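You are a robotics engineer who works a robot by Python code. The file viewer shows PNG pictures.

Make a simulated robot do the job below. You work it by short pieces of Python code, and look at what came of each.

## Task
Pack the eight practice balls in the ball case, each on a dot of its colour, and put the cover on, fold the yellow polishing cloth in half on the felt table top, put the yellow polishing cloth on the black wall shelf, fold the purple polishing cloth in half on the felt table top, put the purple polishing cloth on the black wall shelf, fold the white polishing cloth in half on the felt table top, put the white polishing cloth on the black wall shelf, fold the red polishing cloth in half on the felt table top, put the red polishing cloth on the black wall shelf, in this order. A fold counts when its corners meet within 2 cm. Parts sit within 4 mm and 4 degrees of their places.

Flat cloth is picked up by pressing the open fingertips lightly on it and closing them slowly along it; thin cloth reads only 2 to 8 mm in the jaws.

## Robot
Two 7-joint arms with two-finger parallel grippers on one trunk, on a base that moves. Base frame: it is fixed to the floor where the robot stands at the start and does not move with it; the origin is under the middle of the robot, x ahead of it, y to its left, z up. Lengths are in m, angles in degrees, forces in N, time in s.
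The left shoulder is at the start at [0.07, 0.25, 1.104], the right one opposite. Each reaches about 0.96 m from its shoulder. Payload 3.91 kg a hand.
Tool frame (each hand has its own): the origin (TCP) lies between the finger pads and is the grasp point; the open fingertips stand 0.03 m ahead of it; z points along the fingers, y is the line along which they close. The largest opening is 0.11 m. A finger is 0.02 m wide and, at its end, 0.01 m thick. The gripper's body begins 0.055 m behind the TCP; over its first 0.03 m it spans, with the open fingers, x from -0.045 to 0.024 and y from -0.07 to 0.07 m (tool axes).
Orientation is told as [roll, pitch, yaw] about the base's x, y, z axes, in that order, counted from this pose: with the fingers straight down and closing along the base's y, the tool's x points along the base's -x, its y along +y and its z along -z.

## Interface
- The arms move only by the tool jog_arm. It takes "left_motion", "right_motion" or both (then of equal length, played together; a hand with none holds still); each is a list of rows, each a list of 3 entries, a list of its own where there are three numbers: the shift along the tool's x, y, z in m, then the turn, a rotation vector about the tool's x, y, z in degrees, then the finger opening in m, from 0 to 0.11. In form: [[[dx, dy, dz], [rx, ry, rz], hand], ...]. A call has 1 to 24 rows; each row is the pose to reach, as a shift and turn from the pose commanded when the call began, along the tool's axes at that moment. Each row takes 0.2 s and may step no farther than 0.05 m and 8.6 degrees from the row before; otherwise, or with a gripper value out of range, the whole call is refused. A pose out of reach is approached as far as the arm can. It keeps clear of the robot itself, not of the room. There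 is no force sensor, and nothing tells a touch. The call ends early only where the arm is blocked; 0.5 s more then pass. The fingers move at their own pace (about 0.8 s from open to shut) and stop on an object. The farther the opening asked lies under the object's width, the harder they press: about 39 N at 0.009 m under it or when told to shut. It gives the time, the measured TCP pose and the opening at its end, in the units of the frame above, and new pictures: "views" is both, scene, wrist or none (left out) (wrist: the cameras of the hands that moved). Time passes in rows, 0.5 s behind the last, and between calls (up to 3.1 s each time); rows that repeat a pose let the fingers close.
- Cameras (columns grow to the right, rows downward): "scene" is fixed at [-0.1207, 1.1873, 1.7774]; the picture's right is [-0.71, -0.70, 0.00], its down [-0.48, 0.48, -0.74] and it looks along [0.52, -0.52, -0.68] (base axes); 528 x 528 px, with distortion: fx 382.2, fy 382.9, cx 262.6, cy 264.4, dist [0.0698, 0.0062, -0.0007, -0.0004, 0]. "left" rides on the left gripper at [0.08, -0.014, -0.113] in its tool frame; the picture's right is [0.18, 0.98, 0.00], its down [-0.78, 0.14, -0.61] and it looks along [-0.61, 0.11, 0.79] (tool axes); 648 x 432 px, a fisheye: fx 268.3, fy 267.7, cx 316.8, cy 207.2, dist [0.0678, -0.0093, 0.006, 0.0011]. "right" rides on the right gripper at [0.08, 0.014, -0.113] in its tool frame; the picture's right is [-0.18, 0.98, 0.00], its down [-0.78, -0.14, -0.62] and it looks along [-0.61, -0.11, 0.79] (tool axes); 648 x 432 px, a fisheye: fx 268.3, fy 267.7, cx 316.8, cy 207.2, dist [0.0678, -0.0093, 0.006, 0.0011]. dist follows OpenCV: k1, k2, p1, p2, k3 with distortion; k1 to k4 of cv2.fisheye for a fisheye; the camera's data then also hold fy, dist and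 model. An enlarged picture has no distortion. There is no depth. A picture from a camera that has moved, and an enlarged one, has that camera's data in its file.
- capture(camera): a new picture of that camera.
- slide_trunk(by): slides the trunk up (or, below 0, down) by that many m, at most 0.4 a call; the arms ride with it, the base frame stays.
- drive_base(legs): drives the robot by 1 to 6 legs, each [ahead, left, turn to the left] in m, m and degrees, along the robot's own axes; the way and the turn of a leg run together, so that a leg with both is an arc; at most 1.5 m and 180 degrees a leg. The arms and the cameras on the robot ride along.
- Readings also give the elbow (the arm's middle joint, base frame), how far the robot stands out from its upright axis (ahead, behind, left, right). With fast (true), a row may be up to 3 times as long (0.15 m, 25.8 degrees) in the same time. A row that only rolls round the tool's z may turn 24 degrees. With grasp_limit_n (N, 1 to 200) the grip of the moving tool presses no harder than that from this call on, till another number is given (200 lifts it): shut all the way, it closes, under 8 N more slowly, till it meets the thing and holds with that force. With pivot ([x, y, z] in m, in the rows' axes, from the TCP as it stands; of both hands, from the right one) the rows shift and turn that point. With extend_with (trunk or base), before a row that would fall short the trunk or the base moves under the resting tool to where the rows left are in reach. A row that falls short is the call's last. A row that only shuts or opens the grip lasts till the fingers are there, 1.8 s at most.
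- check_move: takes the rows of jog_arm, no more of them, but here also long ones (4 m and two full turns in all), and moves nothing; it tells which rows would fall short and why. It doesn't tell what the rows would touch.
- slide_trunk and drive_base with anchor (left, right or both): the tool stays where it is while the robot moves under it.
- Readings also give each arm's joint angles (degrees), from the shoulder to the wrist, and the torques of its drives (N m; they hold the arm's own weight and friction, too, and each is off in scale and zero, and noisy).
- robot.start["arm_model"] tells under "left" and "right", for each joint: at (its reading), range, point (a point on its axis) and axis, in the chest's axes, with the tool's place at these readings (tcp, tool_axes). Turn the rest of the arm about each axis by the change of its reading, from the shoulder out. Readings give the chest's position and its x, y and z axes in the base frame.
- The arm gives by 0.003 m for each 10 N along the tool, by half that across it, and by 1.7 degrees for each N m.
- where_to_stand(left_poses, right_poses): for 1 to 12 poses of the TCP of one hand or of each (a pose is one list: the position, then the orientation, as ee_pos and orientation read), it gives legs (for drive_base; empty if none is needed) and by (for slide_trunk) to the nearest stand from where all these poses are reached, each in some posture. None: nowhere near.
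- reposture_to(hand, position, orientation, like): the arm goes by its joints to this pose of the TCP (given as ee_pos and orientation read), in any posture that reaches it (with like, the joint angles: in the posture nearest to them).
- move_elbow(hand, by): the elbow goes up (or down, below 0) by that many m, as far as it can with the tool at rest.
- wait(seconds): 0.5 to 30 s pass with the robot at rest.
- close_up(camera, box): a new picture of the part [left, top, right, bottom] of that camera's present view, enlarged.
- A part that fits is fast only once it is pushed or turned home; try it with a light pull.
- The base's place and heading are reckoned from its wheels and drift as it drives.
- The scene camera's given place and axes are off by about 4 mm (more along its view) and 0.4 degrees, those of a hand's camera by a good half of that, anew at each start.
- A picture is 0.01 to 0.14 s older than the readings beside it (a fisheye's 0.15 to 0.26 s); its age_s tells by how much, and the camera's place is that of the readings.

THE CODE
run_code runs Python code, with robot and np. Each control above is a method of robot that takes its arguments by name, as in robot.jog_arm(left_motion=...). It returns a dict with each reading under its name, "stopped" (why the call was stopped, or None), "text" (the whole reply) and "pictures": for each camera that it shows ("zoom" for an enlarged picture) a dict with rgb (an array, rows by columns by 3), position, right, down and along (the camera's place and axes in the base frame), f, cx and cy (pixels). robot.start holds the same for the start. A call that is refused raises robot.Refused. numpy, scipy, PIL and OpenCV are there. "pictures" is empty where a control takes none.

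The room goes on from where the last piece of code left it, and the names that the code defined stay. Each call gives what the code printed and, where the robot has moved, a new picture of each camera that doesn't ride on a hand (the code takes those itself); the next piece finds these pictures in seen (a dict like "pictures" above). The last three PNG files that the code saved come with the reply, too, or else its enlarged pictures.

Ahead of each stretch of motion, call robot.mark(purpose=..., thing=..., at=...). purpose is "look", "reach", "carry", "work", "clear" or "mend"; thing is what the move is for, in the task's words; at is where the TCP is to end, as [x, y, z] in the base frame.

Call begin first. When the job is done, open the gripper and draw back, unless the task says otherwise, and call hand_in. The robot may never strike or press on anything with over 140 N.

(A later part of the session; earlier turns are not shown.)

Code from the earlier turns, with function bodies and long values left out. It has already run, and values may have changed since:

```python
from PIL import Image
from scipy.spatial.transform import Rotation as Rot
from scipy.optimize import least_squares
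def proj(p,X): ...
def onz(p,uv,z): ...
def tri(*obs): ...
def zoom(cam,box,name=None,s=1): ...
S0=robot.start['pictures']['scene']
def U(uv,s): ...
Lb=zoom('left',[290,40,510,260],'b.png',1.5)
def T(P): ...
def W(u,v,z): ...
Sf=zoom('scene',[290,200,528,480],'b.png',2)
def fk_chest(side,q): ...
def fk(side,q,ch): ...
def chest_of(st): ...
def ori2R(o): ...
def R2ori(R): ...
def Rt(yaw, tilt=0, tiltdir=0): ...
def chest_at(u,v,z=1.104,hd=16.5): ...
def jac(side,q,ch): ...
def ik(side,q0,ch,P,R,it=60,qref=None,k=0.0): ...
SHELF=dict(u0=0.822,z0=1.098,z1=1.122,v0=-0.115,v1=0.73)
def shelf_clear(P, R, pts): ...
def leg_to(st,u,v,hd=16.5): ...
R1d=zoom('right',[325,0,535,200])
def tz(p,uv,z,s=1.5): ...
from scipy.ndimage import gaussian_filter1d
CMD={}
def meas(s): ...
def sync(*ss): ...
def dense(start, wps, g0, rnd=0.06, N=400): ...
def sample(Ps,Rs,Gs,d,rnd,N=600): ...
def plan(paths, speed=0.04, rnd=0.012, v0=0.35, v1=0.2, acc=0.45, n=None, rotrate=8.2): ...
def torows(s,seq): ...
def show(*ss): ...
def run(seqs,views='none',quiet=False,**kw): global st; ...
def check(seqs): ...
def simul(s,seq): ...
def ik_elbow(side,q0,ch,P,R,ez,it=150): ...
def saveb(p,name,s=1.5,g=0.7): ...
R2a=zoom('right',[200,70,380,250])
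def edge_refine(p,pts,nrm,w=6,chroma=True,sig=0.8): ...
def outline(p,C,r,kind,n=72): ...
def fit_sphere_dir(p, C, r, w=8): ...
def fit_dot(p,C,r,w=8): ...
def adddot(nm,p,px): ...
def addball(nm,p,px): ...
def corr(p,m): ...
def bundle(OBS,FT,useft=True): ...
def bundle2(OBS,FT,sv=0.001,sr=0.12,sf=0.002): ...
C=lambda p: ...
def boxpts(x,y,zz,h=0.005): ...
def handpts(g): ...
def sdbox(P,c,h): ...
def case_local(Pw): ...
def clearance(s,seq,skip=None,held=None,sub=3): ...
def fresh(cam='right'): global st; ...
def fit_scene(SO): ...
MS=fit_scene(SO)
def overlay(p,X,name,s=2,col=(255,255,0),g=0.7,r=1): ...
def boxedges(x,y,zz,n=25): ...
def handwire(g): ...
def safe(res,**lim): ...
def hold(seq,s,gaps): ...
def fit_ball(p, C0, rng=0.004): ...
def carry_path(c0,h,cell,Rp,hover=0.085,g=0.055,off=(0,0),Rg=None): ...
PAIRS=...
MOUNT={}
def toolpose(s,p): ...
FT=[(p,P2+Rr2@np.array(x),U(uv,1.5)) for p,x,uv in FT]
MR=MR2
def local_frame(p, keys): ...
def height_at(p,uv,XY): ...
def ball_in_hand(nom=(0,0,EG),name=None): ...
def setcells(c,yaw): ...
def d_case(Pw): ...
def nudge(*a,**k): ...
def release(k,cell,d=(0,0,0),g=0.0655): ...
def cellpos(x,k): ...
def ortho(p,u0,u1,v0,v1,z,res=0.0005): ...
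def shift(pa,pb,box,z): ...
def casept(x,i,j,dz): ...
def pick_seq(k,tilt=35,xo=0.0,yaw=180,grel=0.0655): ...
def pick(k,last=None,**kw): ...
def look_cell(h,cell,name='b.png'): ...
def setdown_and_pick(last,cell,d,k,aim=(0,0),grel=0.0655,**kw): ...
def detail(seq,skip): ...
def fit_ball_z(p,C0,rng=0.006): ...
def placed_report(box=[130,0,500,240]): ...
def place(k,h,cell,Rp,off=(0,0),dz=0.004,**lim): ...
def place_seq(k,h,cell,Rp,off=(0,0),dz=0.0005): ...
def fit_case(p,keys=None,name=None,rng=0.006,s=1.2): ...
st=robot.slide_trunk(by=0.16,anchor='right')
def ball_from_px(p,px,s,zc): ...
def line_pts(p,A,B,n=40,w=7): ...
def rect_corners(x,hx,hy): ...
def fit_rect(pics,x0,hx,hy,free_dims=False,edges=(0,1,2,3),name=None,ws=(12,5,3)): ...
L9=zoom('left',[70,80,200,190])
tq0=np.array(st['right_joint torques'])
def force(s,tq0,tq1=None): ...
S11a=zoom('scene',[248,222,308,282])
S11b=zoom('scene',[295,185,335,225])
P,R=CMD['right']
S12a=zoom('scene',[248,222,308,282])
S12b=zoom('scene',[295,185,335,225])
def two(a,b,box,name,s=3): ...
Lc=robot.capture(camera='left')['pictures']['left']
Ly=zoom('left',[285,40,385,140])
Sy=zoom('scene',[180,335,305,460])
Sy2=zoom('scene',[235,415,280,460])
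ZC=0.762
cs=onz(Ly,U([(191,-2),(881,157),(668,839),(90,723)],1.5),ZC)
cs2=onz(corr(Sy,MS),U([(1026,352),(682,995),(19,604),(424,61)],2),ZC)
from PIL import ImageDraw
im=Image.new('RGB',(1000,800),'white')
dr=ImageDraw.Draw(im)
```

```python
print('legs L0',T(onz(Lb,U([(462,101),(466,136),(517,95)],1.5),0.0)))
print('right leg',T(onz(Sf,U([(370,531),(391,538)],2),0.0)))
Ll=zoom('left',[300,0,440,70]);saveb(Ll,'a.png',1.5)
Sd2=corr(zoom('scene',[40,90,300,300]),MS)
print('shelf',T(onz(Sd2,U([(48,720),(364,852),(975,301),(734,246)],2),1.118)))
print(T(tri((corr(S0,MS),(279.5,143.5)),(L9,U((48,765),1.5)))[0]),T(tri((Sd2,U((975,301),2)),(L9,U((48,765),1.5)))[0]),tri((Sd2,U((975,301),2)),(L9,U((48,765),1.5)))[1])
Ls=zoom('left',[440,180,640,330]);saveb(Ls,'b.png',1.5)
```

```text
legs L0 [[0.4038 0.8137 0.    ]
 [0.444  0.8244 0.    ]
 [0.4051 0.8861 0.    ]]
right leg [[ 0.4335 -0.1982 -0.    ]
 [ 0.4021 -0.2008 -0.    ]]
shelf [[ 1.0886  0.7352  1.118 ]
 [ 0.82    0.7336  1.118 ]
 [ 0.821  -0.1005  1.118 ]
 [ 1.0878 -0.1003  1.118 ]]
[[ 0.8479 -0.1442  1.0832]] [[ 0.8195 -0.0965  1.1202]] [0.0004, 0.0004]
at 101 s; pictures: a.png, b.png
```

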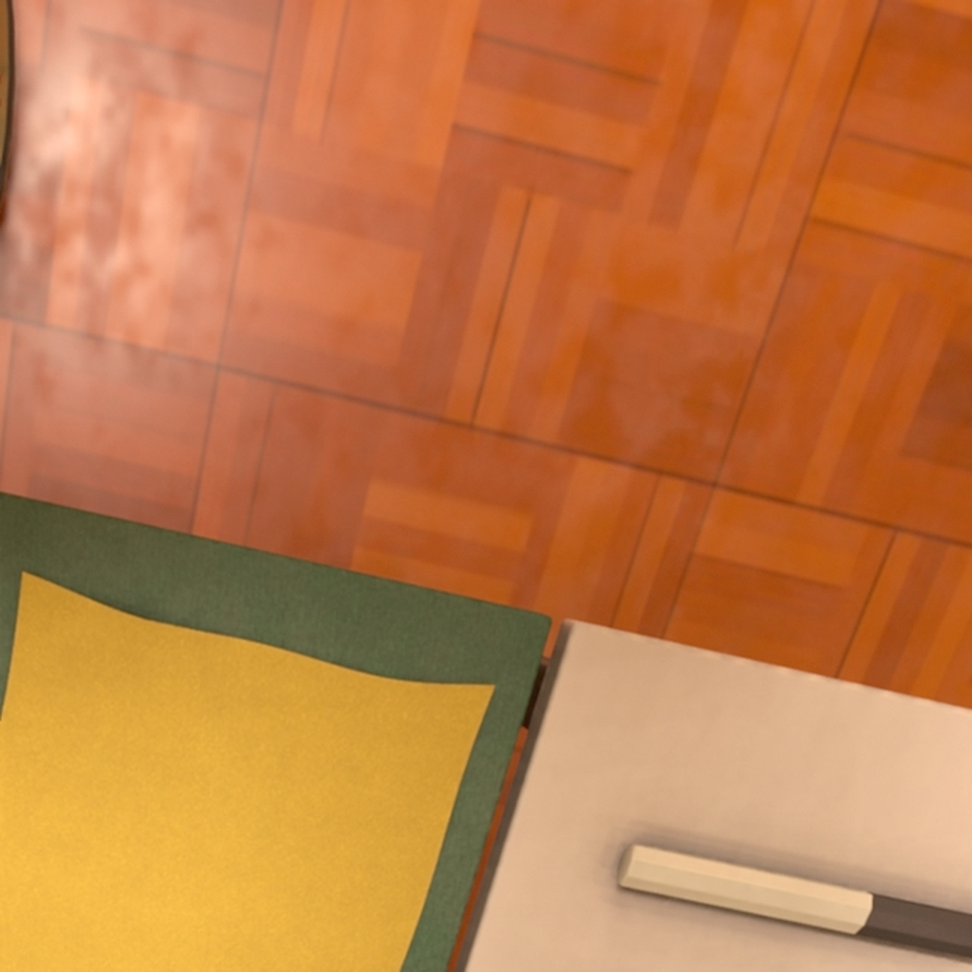

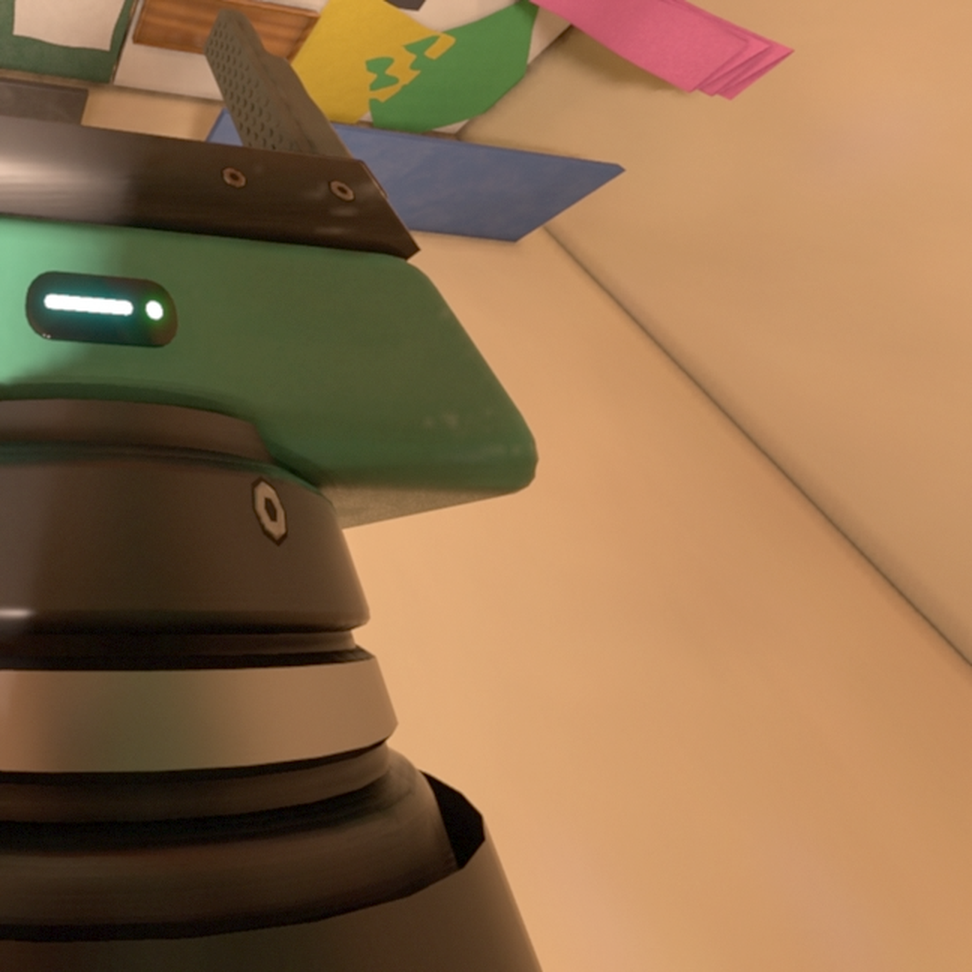

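```python
SHELF.update(u0=0.818,v0=-0.1,v1=0.737)
def tip2tcp(u,v,z,R): return W(u,v,z)-R[:,2]*0.03
qR=np.array([60,50,-90,110,-120,80,-10.]);qL=np.array([60,50,90,110,-60,-80,10.])
def table_ik(ch,poses,ez):
    for nm,u,v0,zz,tl in poses:
        out=nm
        for s,q0,dv in(('right',qR,-0.11),('left',qL,0.11)):
            R=Rt(270,tl);P=tip2tcp(u,v0+dv,zz,R);q,e,pts=ik_elbow(s,q0,ch,P,R,ez)
            out+=f' | {q.round(0).astype(int)} e{e:.2f} {T(pts[3])[0].round(2)} sh{shelf_clear(P,R,pts):.3f}'
        print(out)
ch=chest_at(0.04,0.66,1.264)
for ez in(1.05,1.15):
    table_ik(ch,[('pinch',0.635,0.705,0.762,0),('top',0.53,0.705,0.86,20),('end',0.43,0.705,0.775,40),('crease',0.52,0.705,0.762,0),('hang',0.6,0.705,1.2,20)],ez)
ch=chest_at(0.2,0.54,1.264)
table_ik(ch,[('hang',0.76,0.58,1.2,25),('back',1.05,0.58,1.135,35),('front',0.94,0.58,1.135,25)],1.22)
ch=chest_at(0.21,0.53,1.08,25)
table_ik(ch,[('pinch',0.935,0.705,0.762,0),('top',0.83,0.705,0.85,25),('end',0.73,0.705,0.775,40),('crease',0.82,0.705,0.762,0)],1.0)
```

```text
pinch | [  56   19  -80   77 -121   81  -32] e0.00 [0.43 0.3  1.05] sh0.149 | [ 91 -23 147  89 -65 -47 172] e1.13 [0.48 0.76 1.25] sh0.223
top | [  53   29  -82  116 -143   92   -8] e0.00 [0.4  0.23 1.05] sh0.262 | [103 -23 147 116 -62 -66 163] e1.31 [0.47 0.76 1.34] sh0.270
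end | [  75    9 -139  121 -164   89   50] e0.05 [0.49 0.36 1.15] sh0.272 | [ 76 -23 147 122 -22 -98 130] e1.33 [0.47 0.76 1.16] sh0.296
crease | [  54   26  -88   99 -124   81  -16] e0.00 [0.41 0.25 1.05] sh0.252 | [ 91 -23 147 101 -68 -57 172] e1.18 [0.48 0.76 1.25] sh0.281
hang | [  83   23  -60  109 -109  115  -14] e0.09 [0.48 0.27 1.23] sh0.257 | [149 -23 147 123 -88 -65 172] e1.50 [0.31 0.76 1.58] sh0.265
pinch | [  74   18 -109   77 -101   64  -25] e0.00 [0.48 0.3  1.15] sh0.149 | [ 91 -23 147  89 -65 -47 172] e1.13 [0.48 0.76 1.25] sh0.223
top | [  72   29 -103  116 -134   80    6] e0.00 [0.45 0.23 1.15] sh0.262 | [104 -23 147 116 -62 -66 163] e1.31 [0.47 0.76 1.34] sh0.270
end | [  75    9 -140  121 -164   88   52] e0.00 [0.49 0.36 1.15] sh0.270 | [ 76 -23 147 122 -22 -98 130] e1.33 [0.47 0.76 1.16] sh0.295
crease | [  73   23 -113   99 -112   64   -6] e0.00 [0.47 0.27 1.15] sh0.252 | [ 91 -23 147 101 -68 -57 172] e1.18 [0.48 0.76 1.26] sh0.281
hang | [  83   23  -60  109 -109  115  -14] e0.04 [0.48 0.27 1.23] sh0.257 | [149 -23 147 123 -88 -65 172] e1.49 [0.31 0.76 1.58] sh0.265
hang | [  82   23  -59  113 -114  115  -14] e0.00 [0.64 0.15 1.22] sh0.144 | [150 -23 147 124 -86 -65 172] e1.47 [0.47 0.64 1.58] sh0.177
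back | [  82   12  -66   61 -133   81  -46] e0.00 [0.66 0.23 1.22] sh0.043 | [119 -23 147  78 -59 -37 172] e1.06 [0.6  0.64 1.43] sh0.043
front | [  82   19  -67   81 -122   95  -35] e0.00 [0.65 0.18 1.22] sh0.061 | [128 -23 147  95 -71 -53 172] e1.34 [0.57 0.64 1.48] sh0.061
pinch | [  78    9  -83   56 -103   88  -35] e0.00 [0.71 0.3  1.  ] sh0.047 | [108 -23 147  84 -76 -42 172] e1.35 [0.62 0.69 1.18] sh0.062
top | [  77   20  -79  101 -126   96   -6] e0.00 [0.7  0.23 1.  ] sh0.027 | [124 -23 147 104 -77 -55 172] e0.84 [0.58 0.69 1.27] sh0.096
end | [  79   17 -102  118 -144   97   22] e0.00 [0.7  0.25 1.  ] sh0.090 | [114 -23 147 123 -47 -71 142] e0.82 [0.6  0.69 1.22] sh0.161
crease | [  78   18  -87   84 -101   88  -15] e0.00 [0.7  0.24 1.  ] sh0.048 | [113 -23 147  99 -82 -51 172] e1.13 [0.61 0.69 1.21] sh0.100
at 101 s; pictures: none, as the robot has not moved
```

```python
qL=np.array([60,50,-90,110,60,-80,-10.])
for bu,bv,cz,ez in((0.0,0.68,1.264,1.15),(0.0,0.68,1.15,1.05),(0.05,0.68,1.15,1.08)):
    print(bu,bv,cz);ch=chest_at(bu,bv,cz)
    table_ik(ch,[('pinch',0.635,0.705,0.762,0),('top',0.53,0.705,0.86,20),('end',0.43,0.705,0.775,40),('crease',0.52,0.705,0.762,0),('hang',0.6,0.705,1.2,30)],ez)
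ch=chest_at(0.2,0.54,1.264)
table_ik(ch,[('hang',0.76,0.58,1.2,25),('back',1.05,0.58,1.135,35),('front',0.94,0.58,1.135,25)],1.22)
ch=chest_at(0.21,0.53,1.08,25)
table_ik(ch,[('pinch',0.935,0.705,0.762,0),('top',0.83,0.705,0.85,25),('end',0.73,0.705,0.775,40),('crease',0.82,0.705,0.762,0)],1.0)
```

```text
0.0 0.68 1.264
pinch | [  74   17 -108   70  -98   63  -33] e0.00 [0.44 0.33 1.15] sh0.149 | [  73   23 -107   73   81  -63  -36] e0.00 [0.42 1.07 1.15] sh0.162
top | [  72   31 -100  112 -133   77   -1] e0.00 [0.4  0.24 1.15] sh0.262 | [ 69  39 -98 115  46 -75  -6] e0.00 [0.37 1.17 1.15] sh0.270
end | [  79   12 -141  119 -164   82   50] e0.01 [0.45 0.36 1.18] sh0.310 | [  74   27 -136  123    7  -81   39] e0.00 [0.41 1.1  1.15] sh0.436
crease | [  73   25 -111   93 -109   64  -14] e0.00 [0.42 0.28 1.15] sh0.252 | [  72   32 -109   96   70  -64  -18] e0.00 [0.4  1.12 1.15] sh0.261
hang | [  77   23  -54  111 -125  115  -23] e0.02 [0.44 0.29 1.19] sh0.273 | [  74   29  -49  114   56 -115  -27] e0.01 [0.41 1.11 1.18] sh0.280
0.0 0.68 1.15
pinch | [  75   23  -92   80 -103   80  -31] e0.00 [0.43 0.29 1.05] sh0.149 | [ 74  29 -90  83  77 -80 -34] e0.00 [0.41 1.1  1.05] sh0.162
top | [  73   33  -85  118 -124   91   -6] e0.00 [0.4  0.23 1.05] sh0.262 | [ 71  41 -82 122  56 -90 -11] e0.00 [0.37 1.17 1.05] sh0.270
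end | [  76   27 -119  133 -160   93   28] e0.00 [0.42 0.27 1.05] sh0.341 | [  74   37 -118  137   14  -90   23] e0.00 [0.38 1.16 1.05] sh0.436
crease | [  74   30  -96  103 -107   80  -14] e0.00 [0.41 0.25 1.05] sh0.252 | [ 72  37 -94 106  72 -80 -19] e0.00 [0.38 1.15 1.05] sh0.261
hang | [  94   23  -57  103 -111  115  -22] e0.07 [0.44 0.29 1.19] sh0.273 | [  92   29  -54  106   71 -115  -26] e0.06 [0.42 1.11 1.18] sh0.280
0.05 0.68 1.15
pinch | [  80   26 -101   91 -100   75  -23] e0.00 [0.48 0.27 1.08] sh0.149 | [  79   32 -100   94   79  -75  -26] e0.00 [0.46 1.13 1.08] sh0.162
top | [  78   33  -93  126 -123   90    3] e0.00 [0.46 0.22 1.08] sh0.262 | [ 77  42 -91 130  56 -88  -2] e0.00 [0.42 1.18 1.08] sh0.270
end | [  81   18 -129  138 -158   97   43] e0.00 [0.5  0.32 1.08] sh0.261 | [  81   29 -132  142   14  -95   38] e0.00 [0.47 1.11 1.08] sh0.436
crease | [  79   31 -104  112 -106   76   -6] e0.00 [0.47 0.24 1.08] sh0.252 | [  78   38 -103  115   73  -76  -11] e0.00 [0.44 1.16 1.08] sh0.261
hang | [  97   26  -60  110 -103  115  -14] e0.06 [0.48 0.27 1.21] sh0.273 | [  96   33  -57  113   78 -115  -18] e0.06 [0.46 1.13 1.2 ] sh0.280
hang | [  82   23  -59  113 -114  115  -14] e0.00 [0.64 0.15 1.22] sh0.144 | [  80   35  -56  118   70 -112  -20] e0.00 [0.6  1.01 1.22] sh0.177
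back | [  82   12  -66   61 -133   81  -46] e0.00 [0.66 0.23 1.22] sh0.043 | [ 82  21 -66  67  51 -79 -49] e0.00 [0.65 0.92 1.22] sh0.043
front | [  82   19  -67   81 -122   95  -35] e0.00 [0.65 0.18 1.22] sh0.061 | [ 81  29 -67  86  61 -93 -40] e0.00 [0.63 0.96 1.22] sh0.061
pinch | [  78    9  -83   56 -103   88  -35] e0.00 [0.71 0.3  1.  ] sh0.047 | [ 77  20 -80  55  77 -88 -64] e0.00 [0.59 0.96 1.  ] sh0.072
top | [  77   20  -79  101 -126   96   -6] e0.00 [0.7  0.23 1.  ] sh0.027 | [ 73  43 -73 106  60 -82 -39] e0.00 [0.49 1.09 1.  ] sh0.055
end | [  79   17 -102  118 -144   97   22] e0.00 [0.7  0.25 1.  ] sh0.090 | [ 70  56 -92 128  31 -68 -15] e0.00 [0.41 1.14 1.  ] sh0.206
crease | [  78   18  -87   84 -101   88  -15] e0.00 [0.7  0.24 1.  ] sh0.048 | [ 76  35 -83  86  79 -88 -48] e0.00 [0.53 1.05 1.  ] sh0.072
at 101 s; pictures: none, as the robot has not moved
```

```python
P,R=CMD['right']
robot.mark(purpose='clear',thing='cover of the ball case',at=(P+W(0,0,0.075)).tolist())
Pz=P+[0,0,0.0085]
seq={'right':[(P+[0,0,0.005],R,0.005),(Pz,R,0.005),(Pz,R,0.035),(Pz+[0,0,0.012],R,0.042),(Pz+[0,0,0.035],R,0.05),(Pz+W(-0.003,0.003,0.055),Rt(271),0.05),(Pz+W(-0.005,0.006,0.065),Rt(270),0.05)]}
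run(seq)
S13=zoom('scene',[245,175,345,275]);saveb(S13,'b.png',2)
ch=chest_at(0.0,0.705,1.264);Rl=Rt(270);Pl=W(0.62,0.815,0.93)
qLT,e,pts=ik_elbow('left',qL,ch,Pl,Rl,1.18);print(qLT.round(0),e)
q0=np.array(st['left_joint angles'])
for t in np.linspace(0,1,9):
    p_,R_,pts,_=fk('left',q0+(qLT-q0)*t,ch);print(T(p_)[0].round(3),T(pts[3])[0].round(2))
print(leg_to(st,0.0,0.705))
```

```text
right t 103.3 uvz [0.708  0.0158 0.9469] err mm [1.  1.8 0.9] deg 0.32 gap 0.0506 q [73.4, 45.9, -88.2, 108.4, -104.7, 83.9, -26.8] elbow [ 0.519 -0.305  1.181] chest z 1.2644
[ 76.  28. -92.  87.  79. -81. -30.] 5.830559285552783e-13
[0.266 1.124 1.55 ] [-0.06  1.19  1.57]
[0.292 1.232 1.478] [-0.05  1.26  1.49]
[0.338 1.295 1.372] [-0.02  1.32  1.4 ]
[0.401 1.304 1.254] [0.04 1.35 1.32]
[0.472 1.258 1.144] [0.11 1.35 1.25]
[0.537 1.168 1.055] [0.2  1.33 1.2 ]
[0.585 1.053 0.992] [0.28 1.28 1.17]
[0.612 0.931 0.952] [0.36 1.21 1.16]
[0.62  0.815 0.93 ] [0.42 1.12 1.18]
[-0.16965086799366033, 0.4837494396089627, 0.1999999999999993]
at 103 s; pictures: scene, b.png
```

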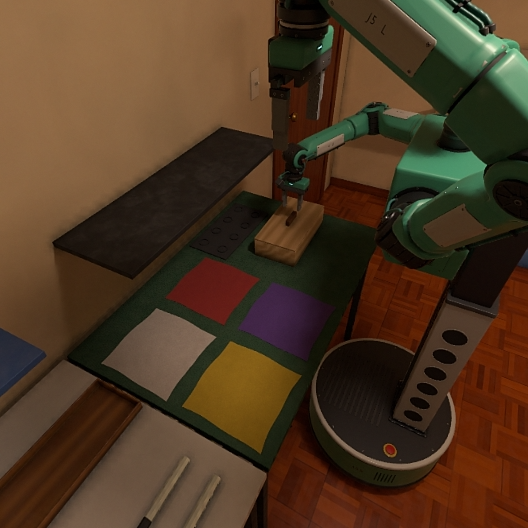

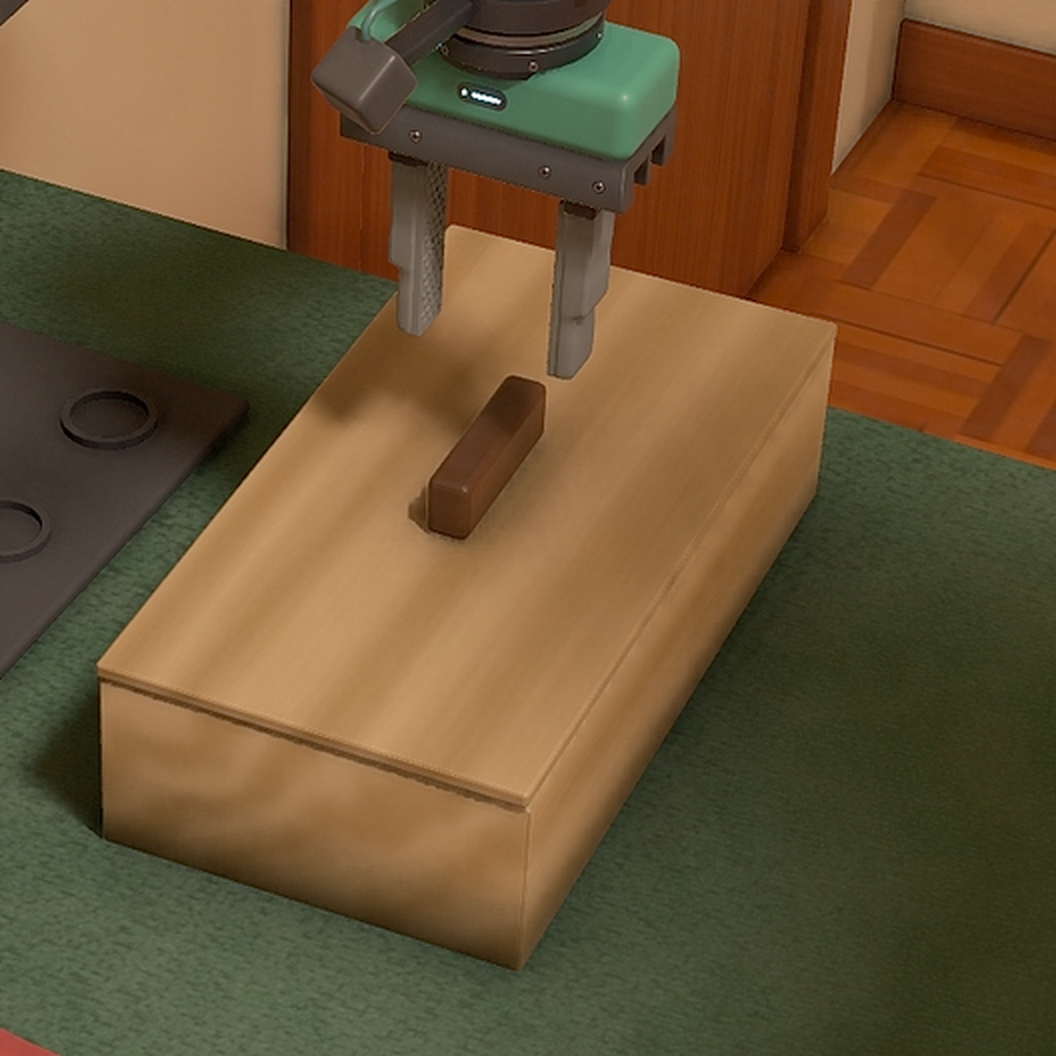

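```python
ch=chest_of(st);Pl=W(0.64,0.335,0.96)
qLT,e,pts=ik_elbow('left',qL,ch,Pl,Rl,1.19);print(qLT.round(0),e)
for t in np.linspace(0,1,7):
    p_,R_,pts,_=fk('left',q0+(qLT-q0)*t,ch);print(T(p_)[0].round(3),T(pts[3])[0].round(2),round(shelf_clear(p_,R_,pts),3))
robot.mark(purpose='reach',thing='yellow polishing cloth',at=W(0.635,0.815,0.79).tolist())
try:
    st=robot.reposture_to(hand='left',position=Pl.tolist(),orientation=R2ori(Rl).tolist(),like=qLT.tolist())
    CMD['left']=(Pl,Rl);show('left','right');print(st['stopped'])
except robot.Refused as ex: print('refused',ex)
```

```text
[ 77.  37. -94. 117.  76. -85.  -9.] 2.50886766784303e-10
[0.438 0.639 1.55 ] [0.12 0.7  1.57] 0.596
[0.467 0.753 1.432] [0.13 0.79 1.47] 0.486
[0.522 0.781 1.284] [0.17 0.85 1.36] 0.343
[0.589 0.723 1.149] [0.26 0.87 1.27] 0.183
[0.642 0.604 1.053] [0.36 0.84 1.21] 0.083
[0.66  0.462 0.995] [0.47 0.78 1.18] 0.06
[0.64  0.335 0.96 ] [0.56 0.69 1.19] 0.097
left t 108.6 uvz [0.6402 0.3345 0.9594] err mm [ 0.2 -0.5 -0.6] deg 0.14 gap 0.1102 q [75.3, 37.4, -91.3, 117.8, 74.7, -86.5, -9.1] elbow [0.561 0.698 1.181] chest z 1.2635
right t 108.6 uvz [0.7092 0.013  0.9474] err mm [ 2.2 -1.   1.4] deg 0.32 gap 0.0506 q [73.5, 46.0, -88.1, 108.8, -104.6, 84.0, -26.7] elbow [ 0.521 -0.306  1.182] chest z 1.2635
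None
at 109 s; pictures: scene
```

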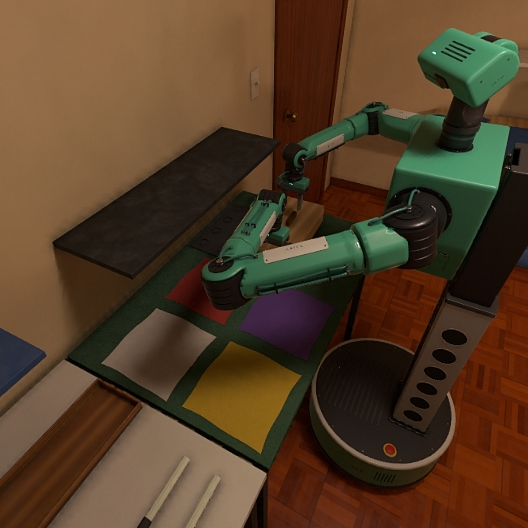

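```python
L11=zoom('left',[220,90,440,250]);saveb(L11,'a.png',1.3)
PAIRS['left'].append((L11,st['left_ee_pos'],st['left_orientation']))
def rebase(old,new):
    # carry the commanded poses along with the chest
    (p0,R0_),(p1,R1_)=old,new
    for s in CMD: P,R=CMD[s];CMD[s]=(R1_@R0_.T@(P-p0)+p1,R1_@R0_.T@R)
def drive(u,v,hd=16.5):
    global st
    st=robot.drive_base(legs=[leg_to(st,u,v,hd)]);print(st['stopped'],T([st['robot x, y, heading'][0],st['robot x, y, heading'][1],0]),st['robot x, y, heading'][2])
    st=robot.wait(seconds=0.5);resync()
def resync():
    for s in('left','right'):
        p=robot.capture(camera=s)['pictures'][s];P1_,R1_=toolpose(s,p);P2_,R2_=meas(s)
        CMD[s]=((P1_+P2_)/2,Rot.from_matrix([R1_,R2_]).mean().as_matrix());PIC[s]=p
PIC={}
robot.mark(purpose='reach',thing='yellow polishing cloth',at=W(0.635,0.595,0.79).tolist())
drive(0.0,0.70);show('left','right')
saveb(PIC['left'],'l.png',1.5);saveb(PIC['right'],'r.png',1.5)
```

```text
None [[-0.0035  0.7127  0.    ]] 17.3
left t 112.3 uvz [0.4646 0.8333 0.96  ] err mm [-0.1  0.1  0.4] deg 0.06 gap 0.1102 q [75.3, 37.5, -91.3, 117.9, 74.7, -86.5, -9.1] elbow [0.382 1.193 1.178] chest z 1.2645
right t 112.3 uvz [0.539  0.5141 0.9477] err mm [-0.   0.5  0.7] deg 0.05 gap 0.0506 q [73.5, 46.0, -88.1, 108.8, -104.6, 84.0, -26.7] elbow [0.354 0.193 1.181] chest z 1.2645
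at 112 s; pictures: scene, a.png, l.png, r.png
```

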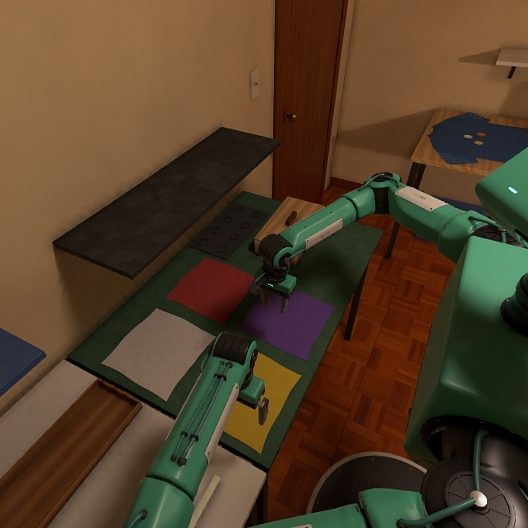

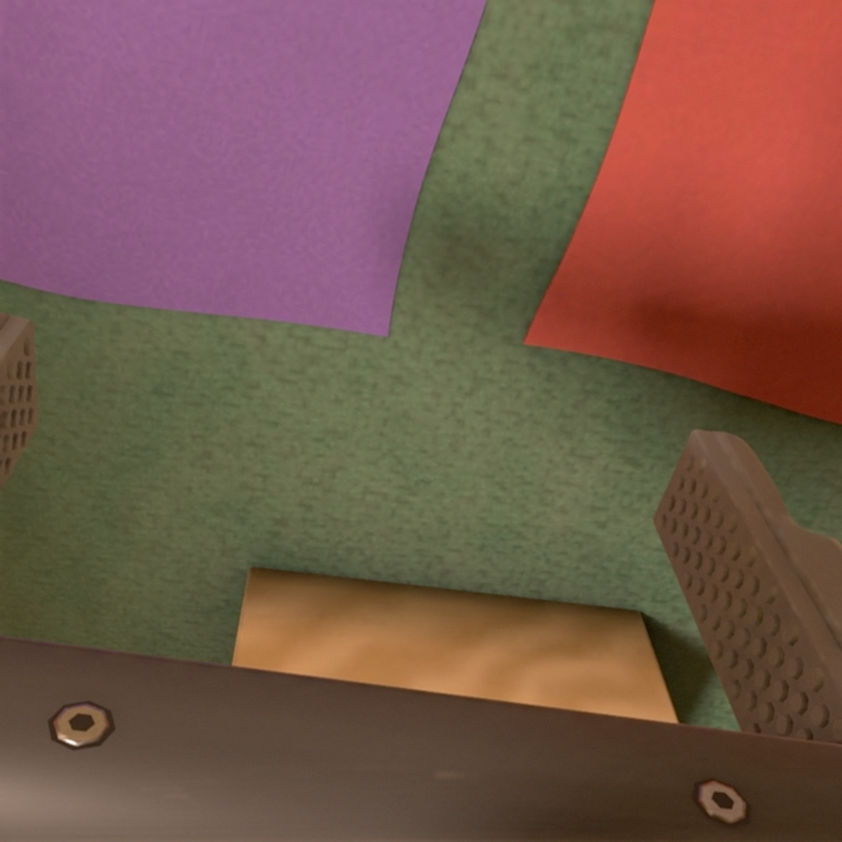

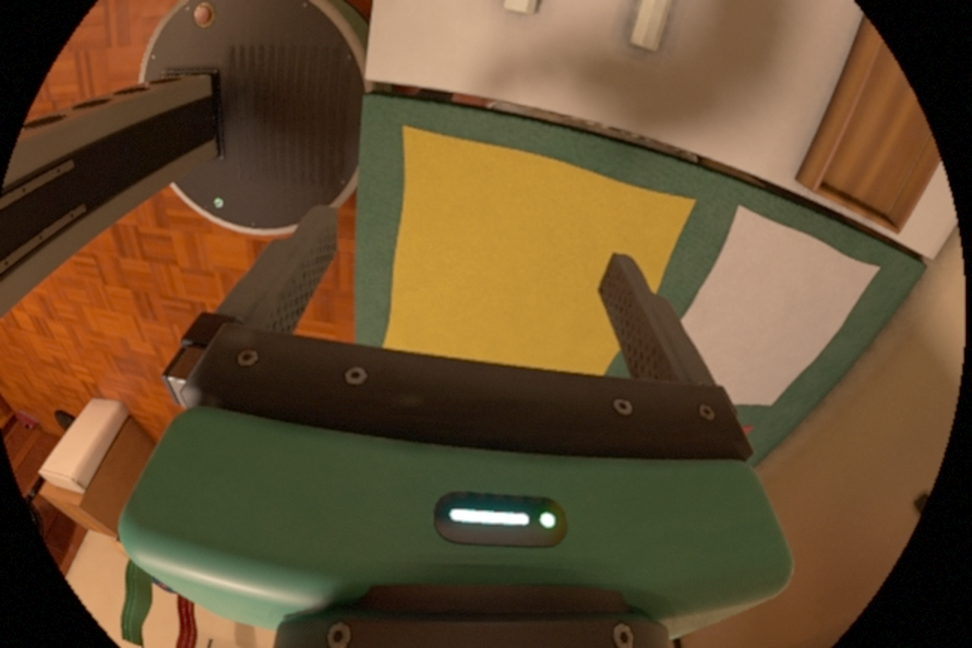

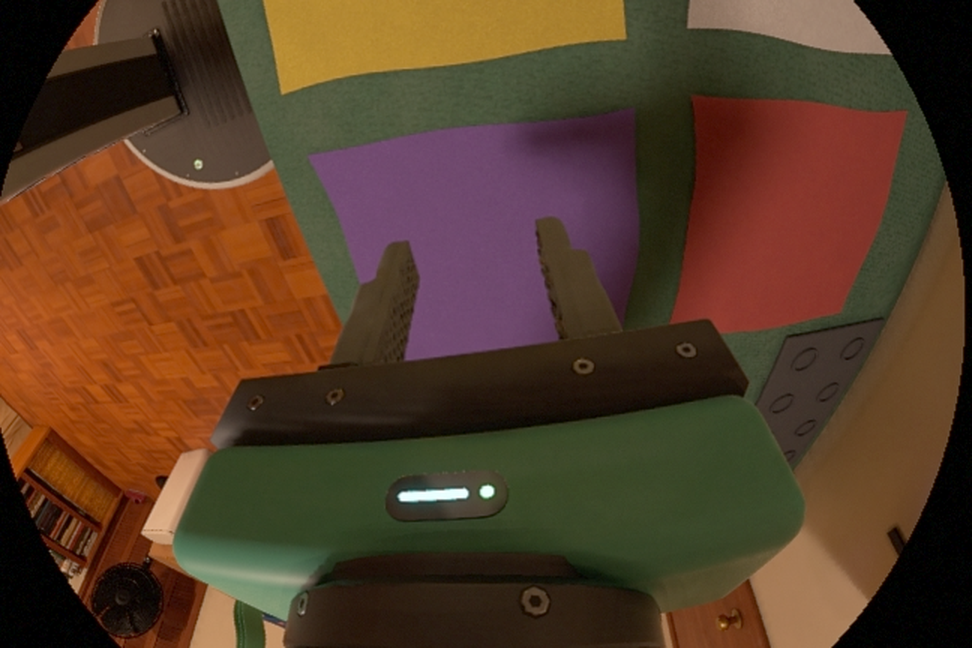

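```python
t=np.array([ori2R(o).T@(p['position']-np.array(P)) for p,P,o in PAIRS['left']+[(PIC['left'],st['left_ee_pos'],st['left_orientation'])]]);print(t)
MOUNT['left'][1]=np.array([[0.1782,0.984,0],[-0.776,0.1405,-0.6149],[-0.605,0.1096,0.7886]]);u_,_,vt=np.linalg.svd(MOUNT['left'][1]);MOUNT['left'][1]=u_@vt
Pl_,Rl_=toolpose('left',L11);g=0.1102
FL=[((0.01,-g/2,0.03),(33,320)),((-0.01,-g/2,0.03),(35,414)),((0.01,g/2,0.03),(693,430)),((-0.01,g/2,0.03),(654,520))]
for x_,uv in FL: print((proj(L11,Pl_+Rl_@np.array(x_))[0]+.5)*1.3-.5,uv)
Pr_,Rr_=toolpose('right',R2a)
for p,X,uv in FT: print((proj(C(p),X)[0]+.5)*1.5-.5,(uv+.5)*1.5-.5)
La1=zoom('left',[255,70,480,250]);saveb(La1,'a.png',1.5)
Ra1=zoom('right',[170,0,480,110]);saveb(Ra1,'b.png',1.5)
```

```text
[[ 0.0787 -0.0139 -0.1139]
 [ 0.0788 -0.0143 -0.1138]
 [ 0.0807 -0.0149 -0.1135]
 [ 0.0801 -0.0141 -0.1125]]
[ 43.2559 326.948 ] (33, 320)
[ 46.9648 432.947 ] (35, 414)
[682.1091 432.7275] (693, 430)
[641.4244 524.1095] (654, 520)
[198.4981 559.6332] [198. 562.]
[255.3208 687.4318] [253. 685.]
[233.9312 582.6864] [233. 585.]
[230.1597 703.2226] [230. 701.]
at 112 s; pictures: a.png, b.png
```

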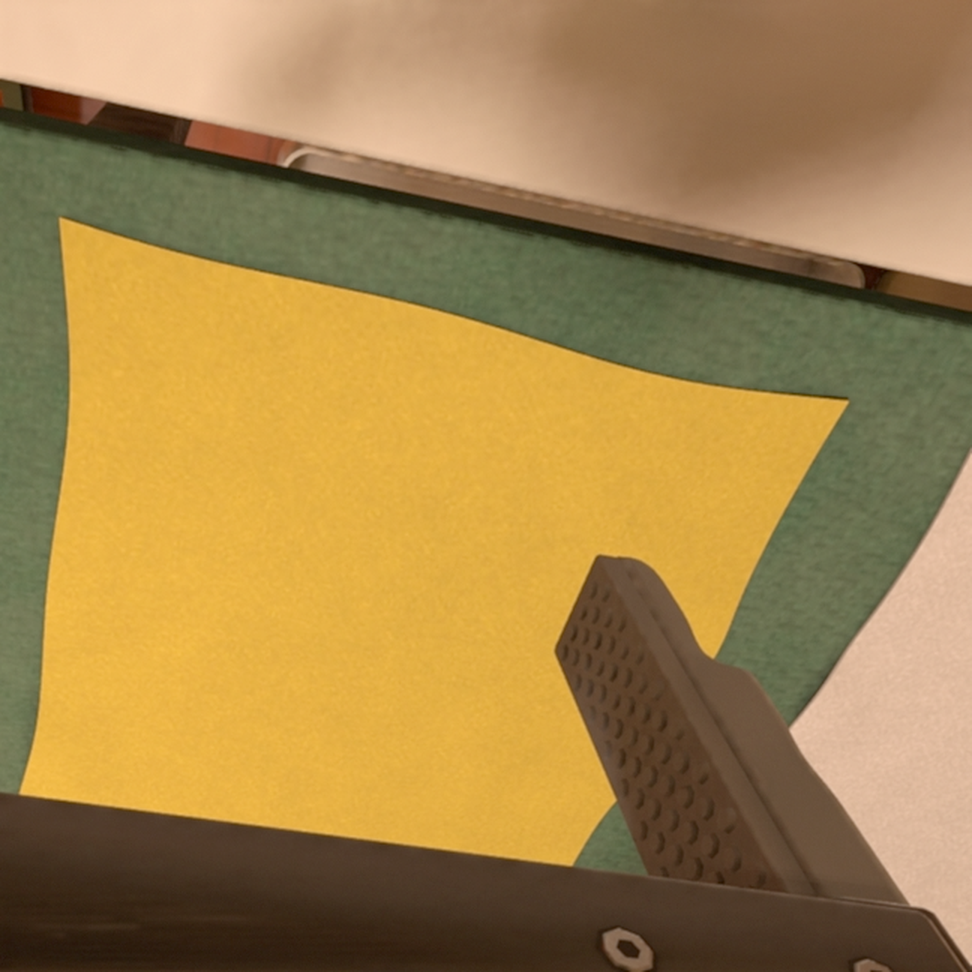

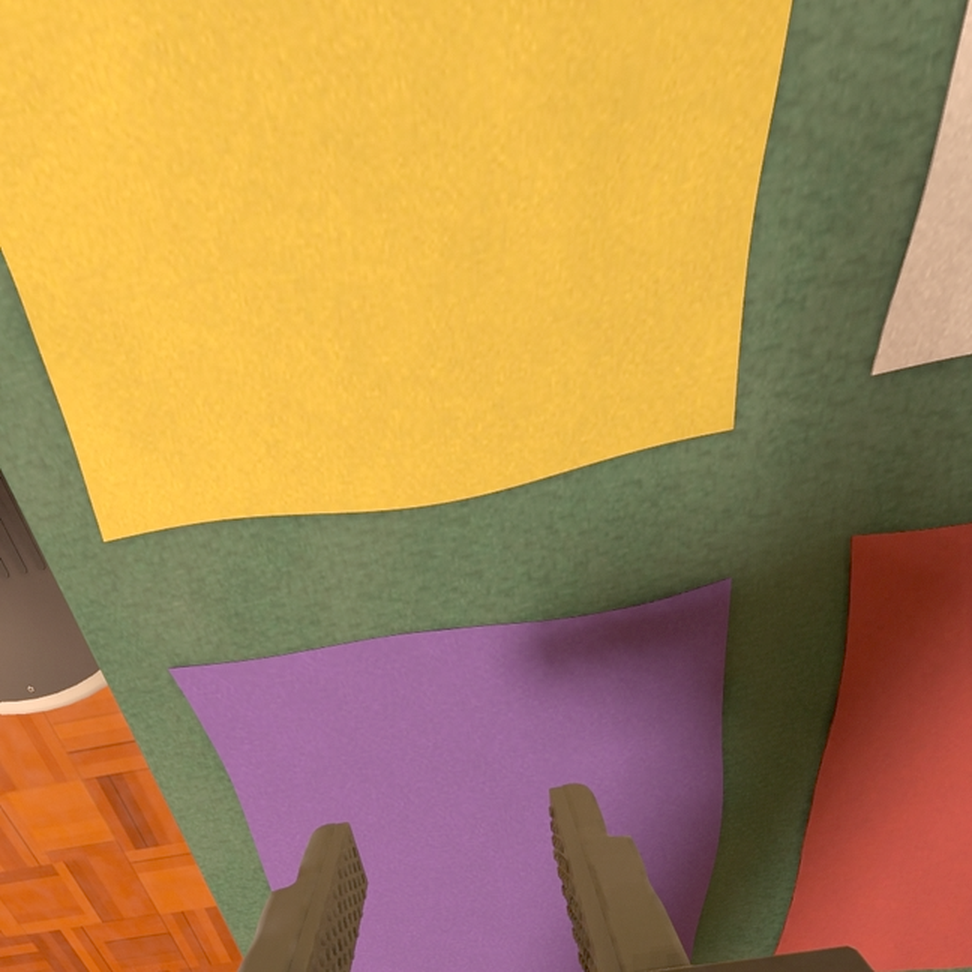

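```python
Lf1=zoom('left',[185,125,245,185]);Lf2=zoom('left',[385,155,445,215])
A=np.concatenate([Lf1['rgb'],Lf2['rgb']],1);saveb({'rgb':A},'a.png',1,0.6)
Pl_,Rl_=toolpose('left',Lf1)
for x_,uv in FL: print(x_,proj(Lf1,Pl_+Rl_@np.array(x_))[0].round(0),proj(Lf2,Pl_+Rl_@np.array(x_))[0].round(0)+[648,0])
Rf=zoom('right',[240,130,400,210]);saveb(Rf,'b.png',1.5,0.6)
Pr_,Rr_=toolpose('right',Rf);g=0.0506
for x_ in[(0.01,-g/2,0.03),(-0.01,-g/2,0.03),(0.01,g/2,0.03),(-0.01,g/2,0.03)]: print((proj(C(Rf),Pr_+Rr_@np.array(x_))[0]*1.5).round(0))
```

```text
(0.01, -0.0551, 0.03) [465. 201.] [-806.  -93.]
(-0.01, -0.0551, 0.03) [474. 478.] [-796.  184.]
(0.01, 0.0551, 0.03) [2135.  477.] [865. 183.]
(-0.01, 0.0551, 0.03) [2028.  716.] [758. 422.]
[207. 433.]
[258. 594.]
[699. 351.]
[716. 522.]
at 112 s; pictures: a.png, b.png
```

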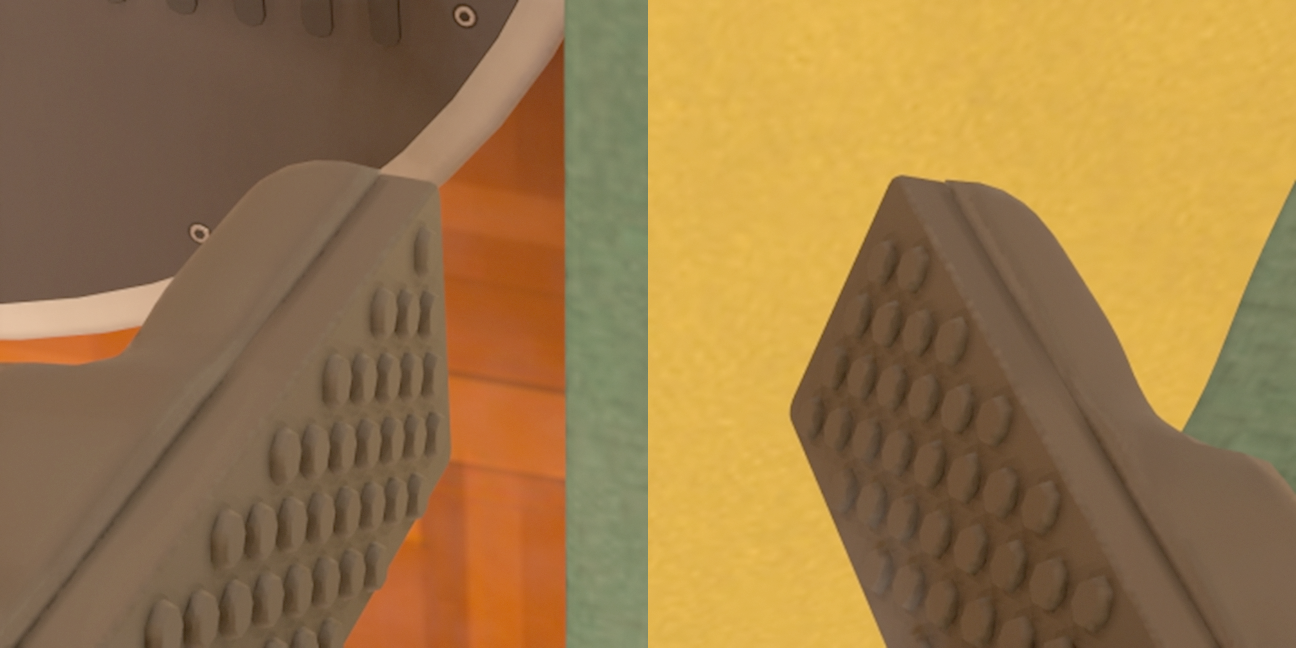

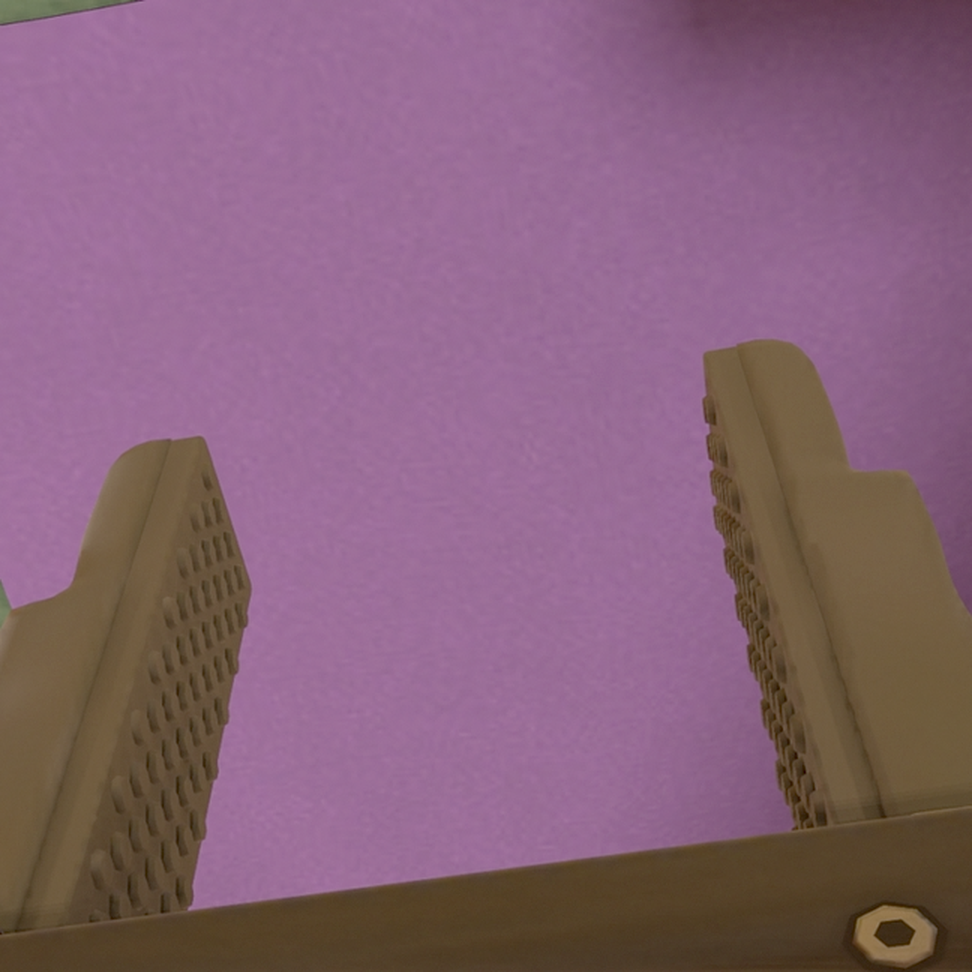

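```python
g=0.1102+0.0008
FL=[(Lf1,(0.01,-g/2,0.03),(440,182)),(Lf1,(-0.01,-g/2,0.03),(451,466)),(Lf2,(0.01,g/2,0.03),(896-648,173)),(Lf2,(-0.01,g/2,0.03),(788-648,413))]
f=lambda m:np.concatenate([(proj(corr(p,m),Pl_+Rl_@np.array(x_))[0]-uv)/3 for p,x_,uv in FL]+[m[:3]/0.003,m[3:]/np.radians(0.25)])
s=least_squares(f,np.zeros(6),x_scale=0.001);ML=s.x;print(ML[:3]*1000,np.degrees(ML[3:]),s.fun.round(1))
CC={'left':lambda p:corr(p,ML),'right':lambda p:corr(p,MR)}
for zz in(0.759,0.762,0.765):
    A=tz(CC['left'](La1),[(59,217),(849,401)],zz);B=tz(CC['right'](Ra1),[(104,542),(734,429),(169,669),(732,578)],zz)
    print(zz,A[:,:2].tolist(),np.linalg.norm(A[0]-A[1]),B[:2,:2].tolist(),np.linalg.norm(B[0]-B[1]),np.linalg.norm(B[2]-B[3]))
print(np.linalg.norm(cs-np.roll(cs,1,0),axis=1),np.linalg.norm(cs2-np.roll(cs2,1,0),axis=1))
A=tz(C(R1d),[(0,0)],0.77)
```

```text
[-0.3196 -0.0024  4.0226] [ 0.0657  0.0246 -0.0987] [-0.1 -0.3  0.4  0.2  0.3 -0.8 -0.7  1.  -0.1 -0.   1.3  0.3  0.1 -0.4]
0.759 [[0.4081891367848768, 0.8370728804532462], [0.6626619501609637, 0.8313493146776803]] 0.25453717204512194 [[0.4062636258722745, 0.5864530275272354], [0.6578755698031424, 0.5812432697578518]] 0.25166587354006875 0.2516829075920032
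0.762 [[0.4085890814241772, 0.8377796967730645], [0.6606041877268544, 0.8321114093901296]] 0.252078843393501 [[0.40771205011284756, 0.5865130253029138], [0.6568177183990943, 0.5813551612902723]] 0.24915906070923952 0.24917592508707648
0.765 [[0.4089890260634777, 0.8384865130928828], [0.6585464252927449, 0.832873504102579]] 0.24962051474187988 [[0.4091604743534206, 0.5865730230785924], [0.6557598669950461, 0.5814670528226932]] 0.24665224787841014 0.24666894258214966
[0.2513 0.25   0.2537 0.2504] [0.252  0.2487 0.2527 0.2483]
at 112 s; pictures: none, as the robot has not moved
```

```python
ZC=0.760;ZT=0.759
Rv=Rt(270)
YL=dict(nl=np.array([0.4083,0.8373]),fl=np.array([0.662,0.8316]),nr=np.array([0.4067,0.5865]),fr=np.array([0.6575,0.5813]))
G0=0.05
tg={'left':(0.6605-0.006-G0/2,0.8316-0.017),'right':(0.657-0.006-G0/2,0.5813+0.017)}
paths={s:[(tip2tcp(tg[s][0]-0.006,tg[s][1],ZC+0.055,Rv),Rv,G0),(tip2tcp(*tg[s],ZC+0.007,Rv),Rv,G0)] for s in tg}
seq=plan(paths,rnd=0.012,v1=0.1);check(seq)
robot.mark(purpose='reach',thing='yellow polishing cloth',at=tip2tcp(*tg['right'],ZC,Rv).tolist())
def hold2(seq,n=1):
    for s in seq: seq[s]=seq[s]+[seq[s][-1]]*n
    return seq
run(hold2(seq))
def both(name='a.png',box={'left':[200,60,460,250],'right':[190,60,450,250]},g=0.7,s=1):
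    ps={k:zoom(k,box[k]) for k in('left','right')}
    saveb({'rgb':np.concatenate([ps['left']['rgb'],ps['right']['rgb']],1)},name,s,g);return ps
ps=both();TQ={s:np.array(st[s+'_joint torques']) for s in tg}
```

```text
9 rows: every row is in reach
left t 114.6 uvz [0.6309 0.8138 0.7978] err mm [ 1.4 -0.8  0.8] deg 0.1 gap 0.0503 q [66.1, 20.9, -93.7, 72.9, 71.3, -72.2, -35.2] elbow [0.409 1.09  1.108] chest z 1.2646
right t 114.6 uvz [0.6248 0.5985 0.7976] err mm [-1.2  0.2  0.6] deg 0.25 gap 0.0506 q [64.5, 24.9, -91.5, 76.9, -110.6, 72.9, -33.5] elbow [0.409 0.313 1.105] chest z 1.2646
at 115 s; pictures: scene, a.png
```

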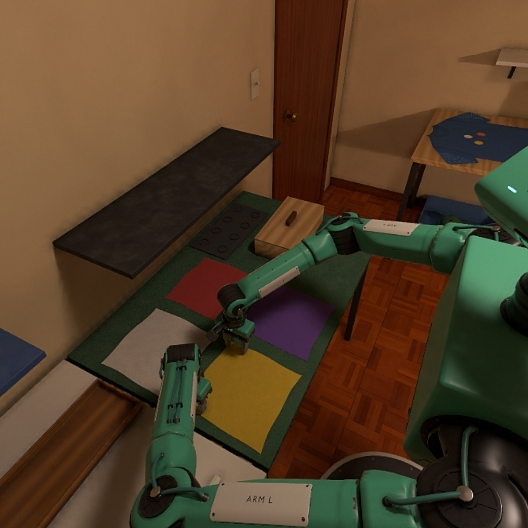

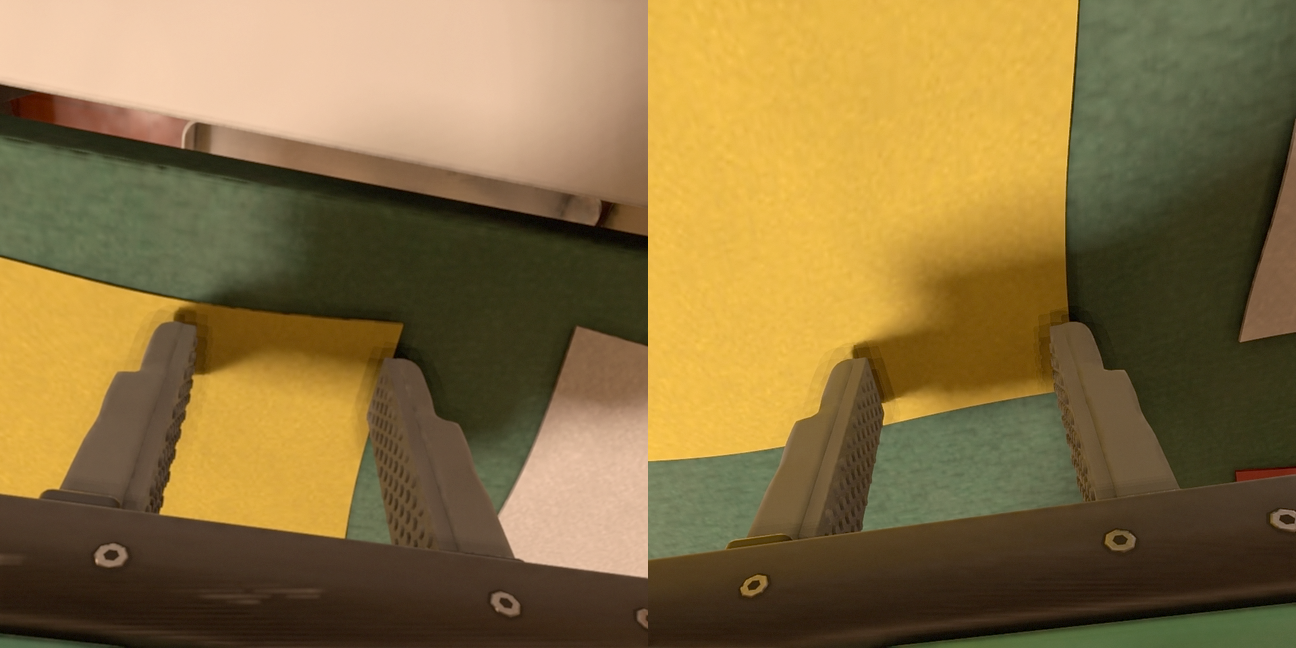

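```python
def footprint(s,p0,g,z=None,d=(0,0)):
    P,R=toolpose(s,p0);pts=[]
    for sg in(1,-1):
        for a in np.linspace(-.01,.01,6):
            for b in(0,0.01): pts.append(P+R@[a,sg*(g/2+b),0.03])
    pts=np.array(pts)+W(d[0],d[1],0);pts[:,2]=ZC if z is None else z;return pts
def draw(ps,pts,name,g=0.7,col=(0,0,255),s=1):
    ims=[]
    for k in('left','right'):
        overlay(CC[k](ps[k]),pts[k],'/tmp/o.png',s,col=col,g=g);ims.append(np.array(Image.open('/tmp/o.png')))
    Image.fromarray(np.concatenate(ims,1)).save(name)
draw(ps,{k:footprint(k,ps[k],0.05) for k in ps},'a.png')
q=CC['left'](ps['left']);print(T(onz(q,[(403,324),(368,415),(346,535),(185,300)],ZC)),T(toolpose('left',ps['left'])[0]))
q=CC['right'](ps['right']);print(T(onz(q,[(1068-648,312),(1066-648,230),(890-648,423),(1050-648,393)],ZC)),T(toolpose('right',ps['right'])[0]))
```

```text
[[0.6604 0.8312 0.76  ]
 [0.6588 0.8003 0.76  ]
 [0.6646 0.748  0.76  ]
 [0.6004 0.8275 0.76  ]] [[0.6307 0.8142 0.7975]]
[[0.6564 0.6076 0.76  ]
 [0.6575 0.6302 0.76  ]
 [0.5971 0.5801 0.76  ]
 [0.649  0.5819 0.76  ]] [[0.6245 0.5989 0.7994]]
at 115 s; pictures: o.png, a.png
```

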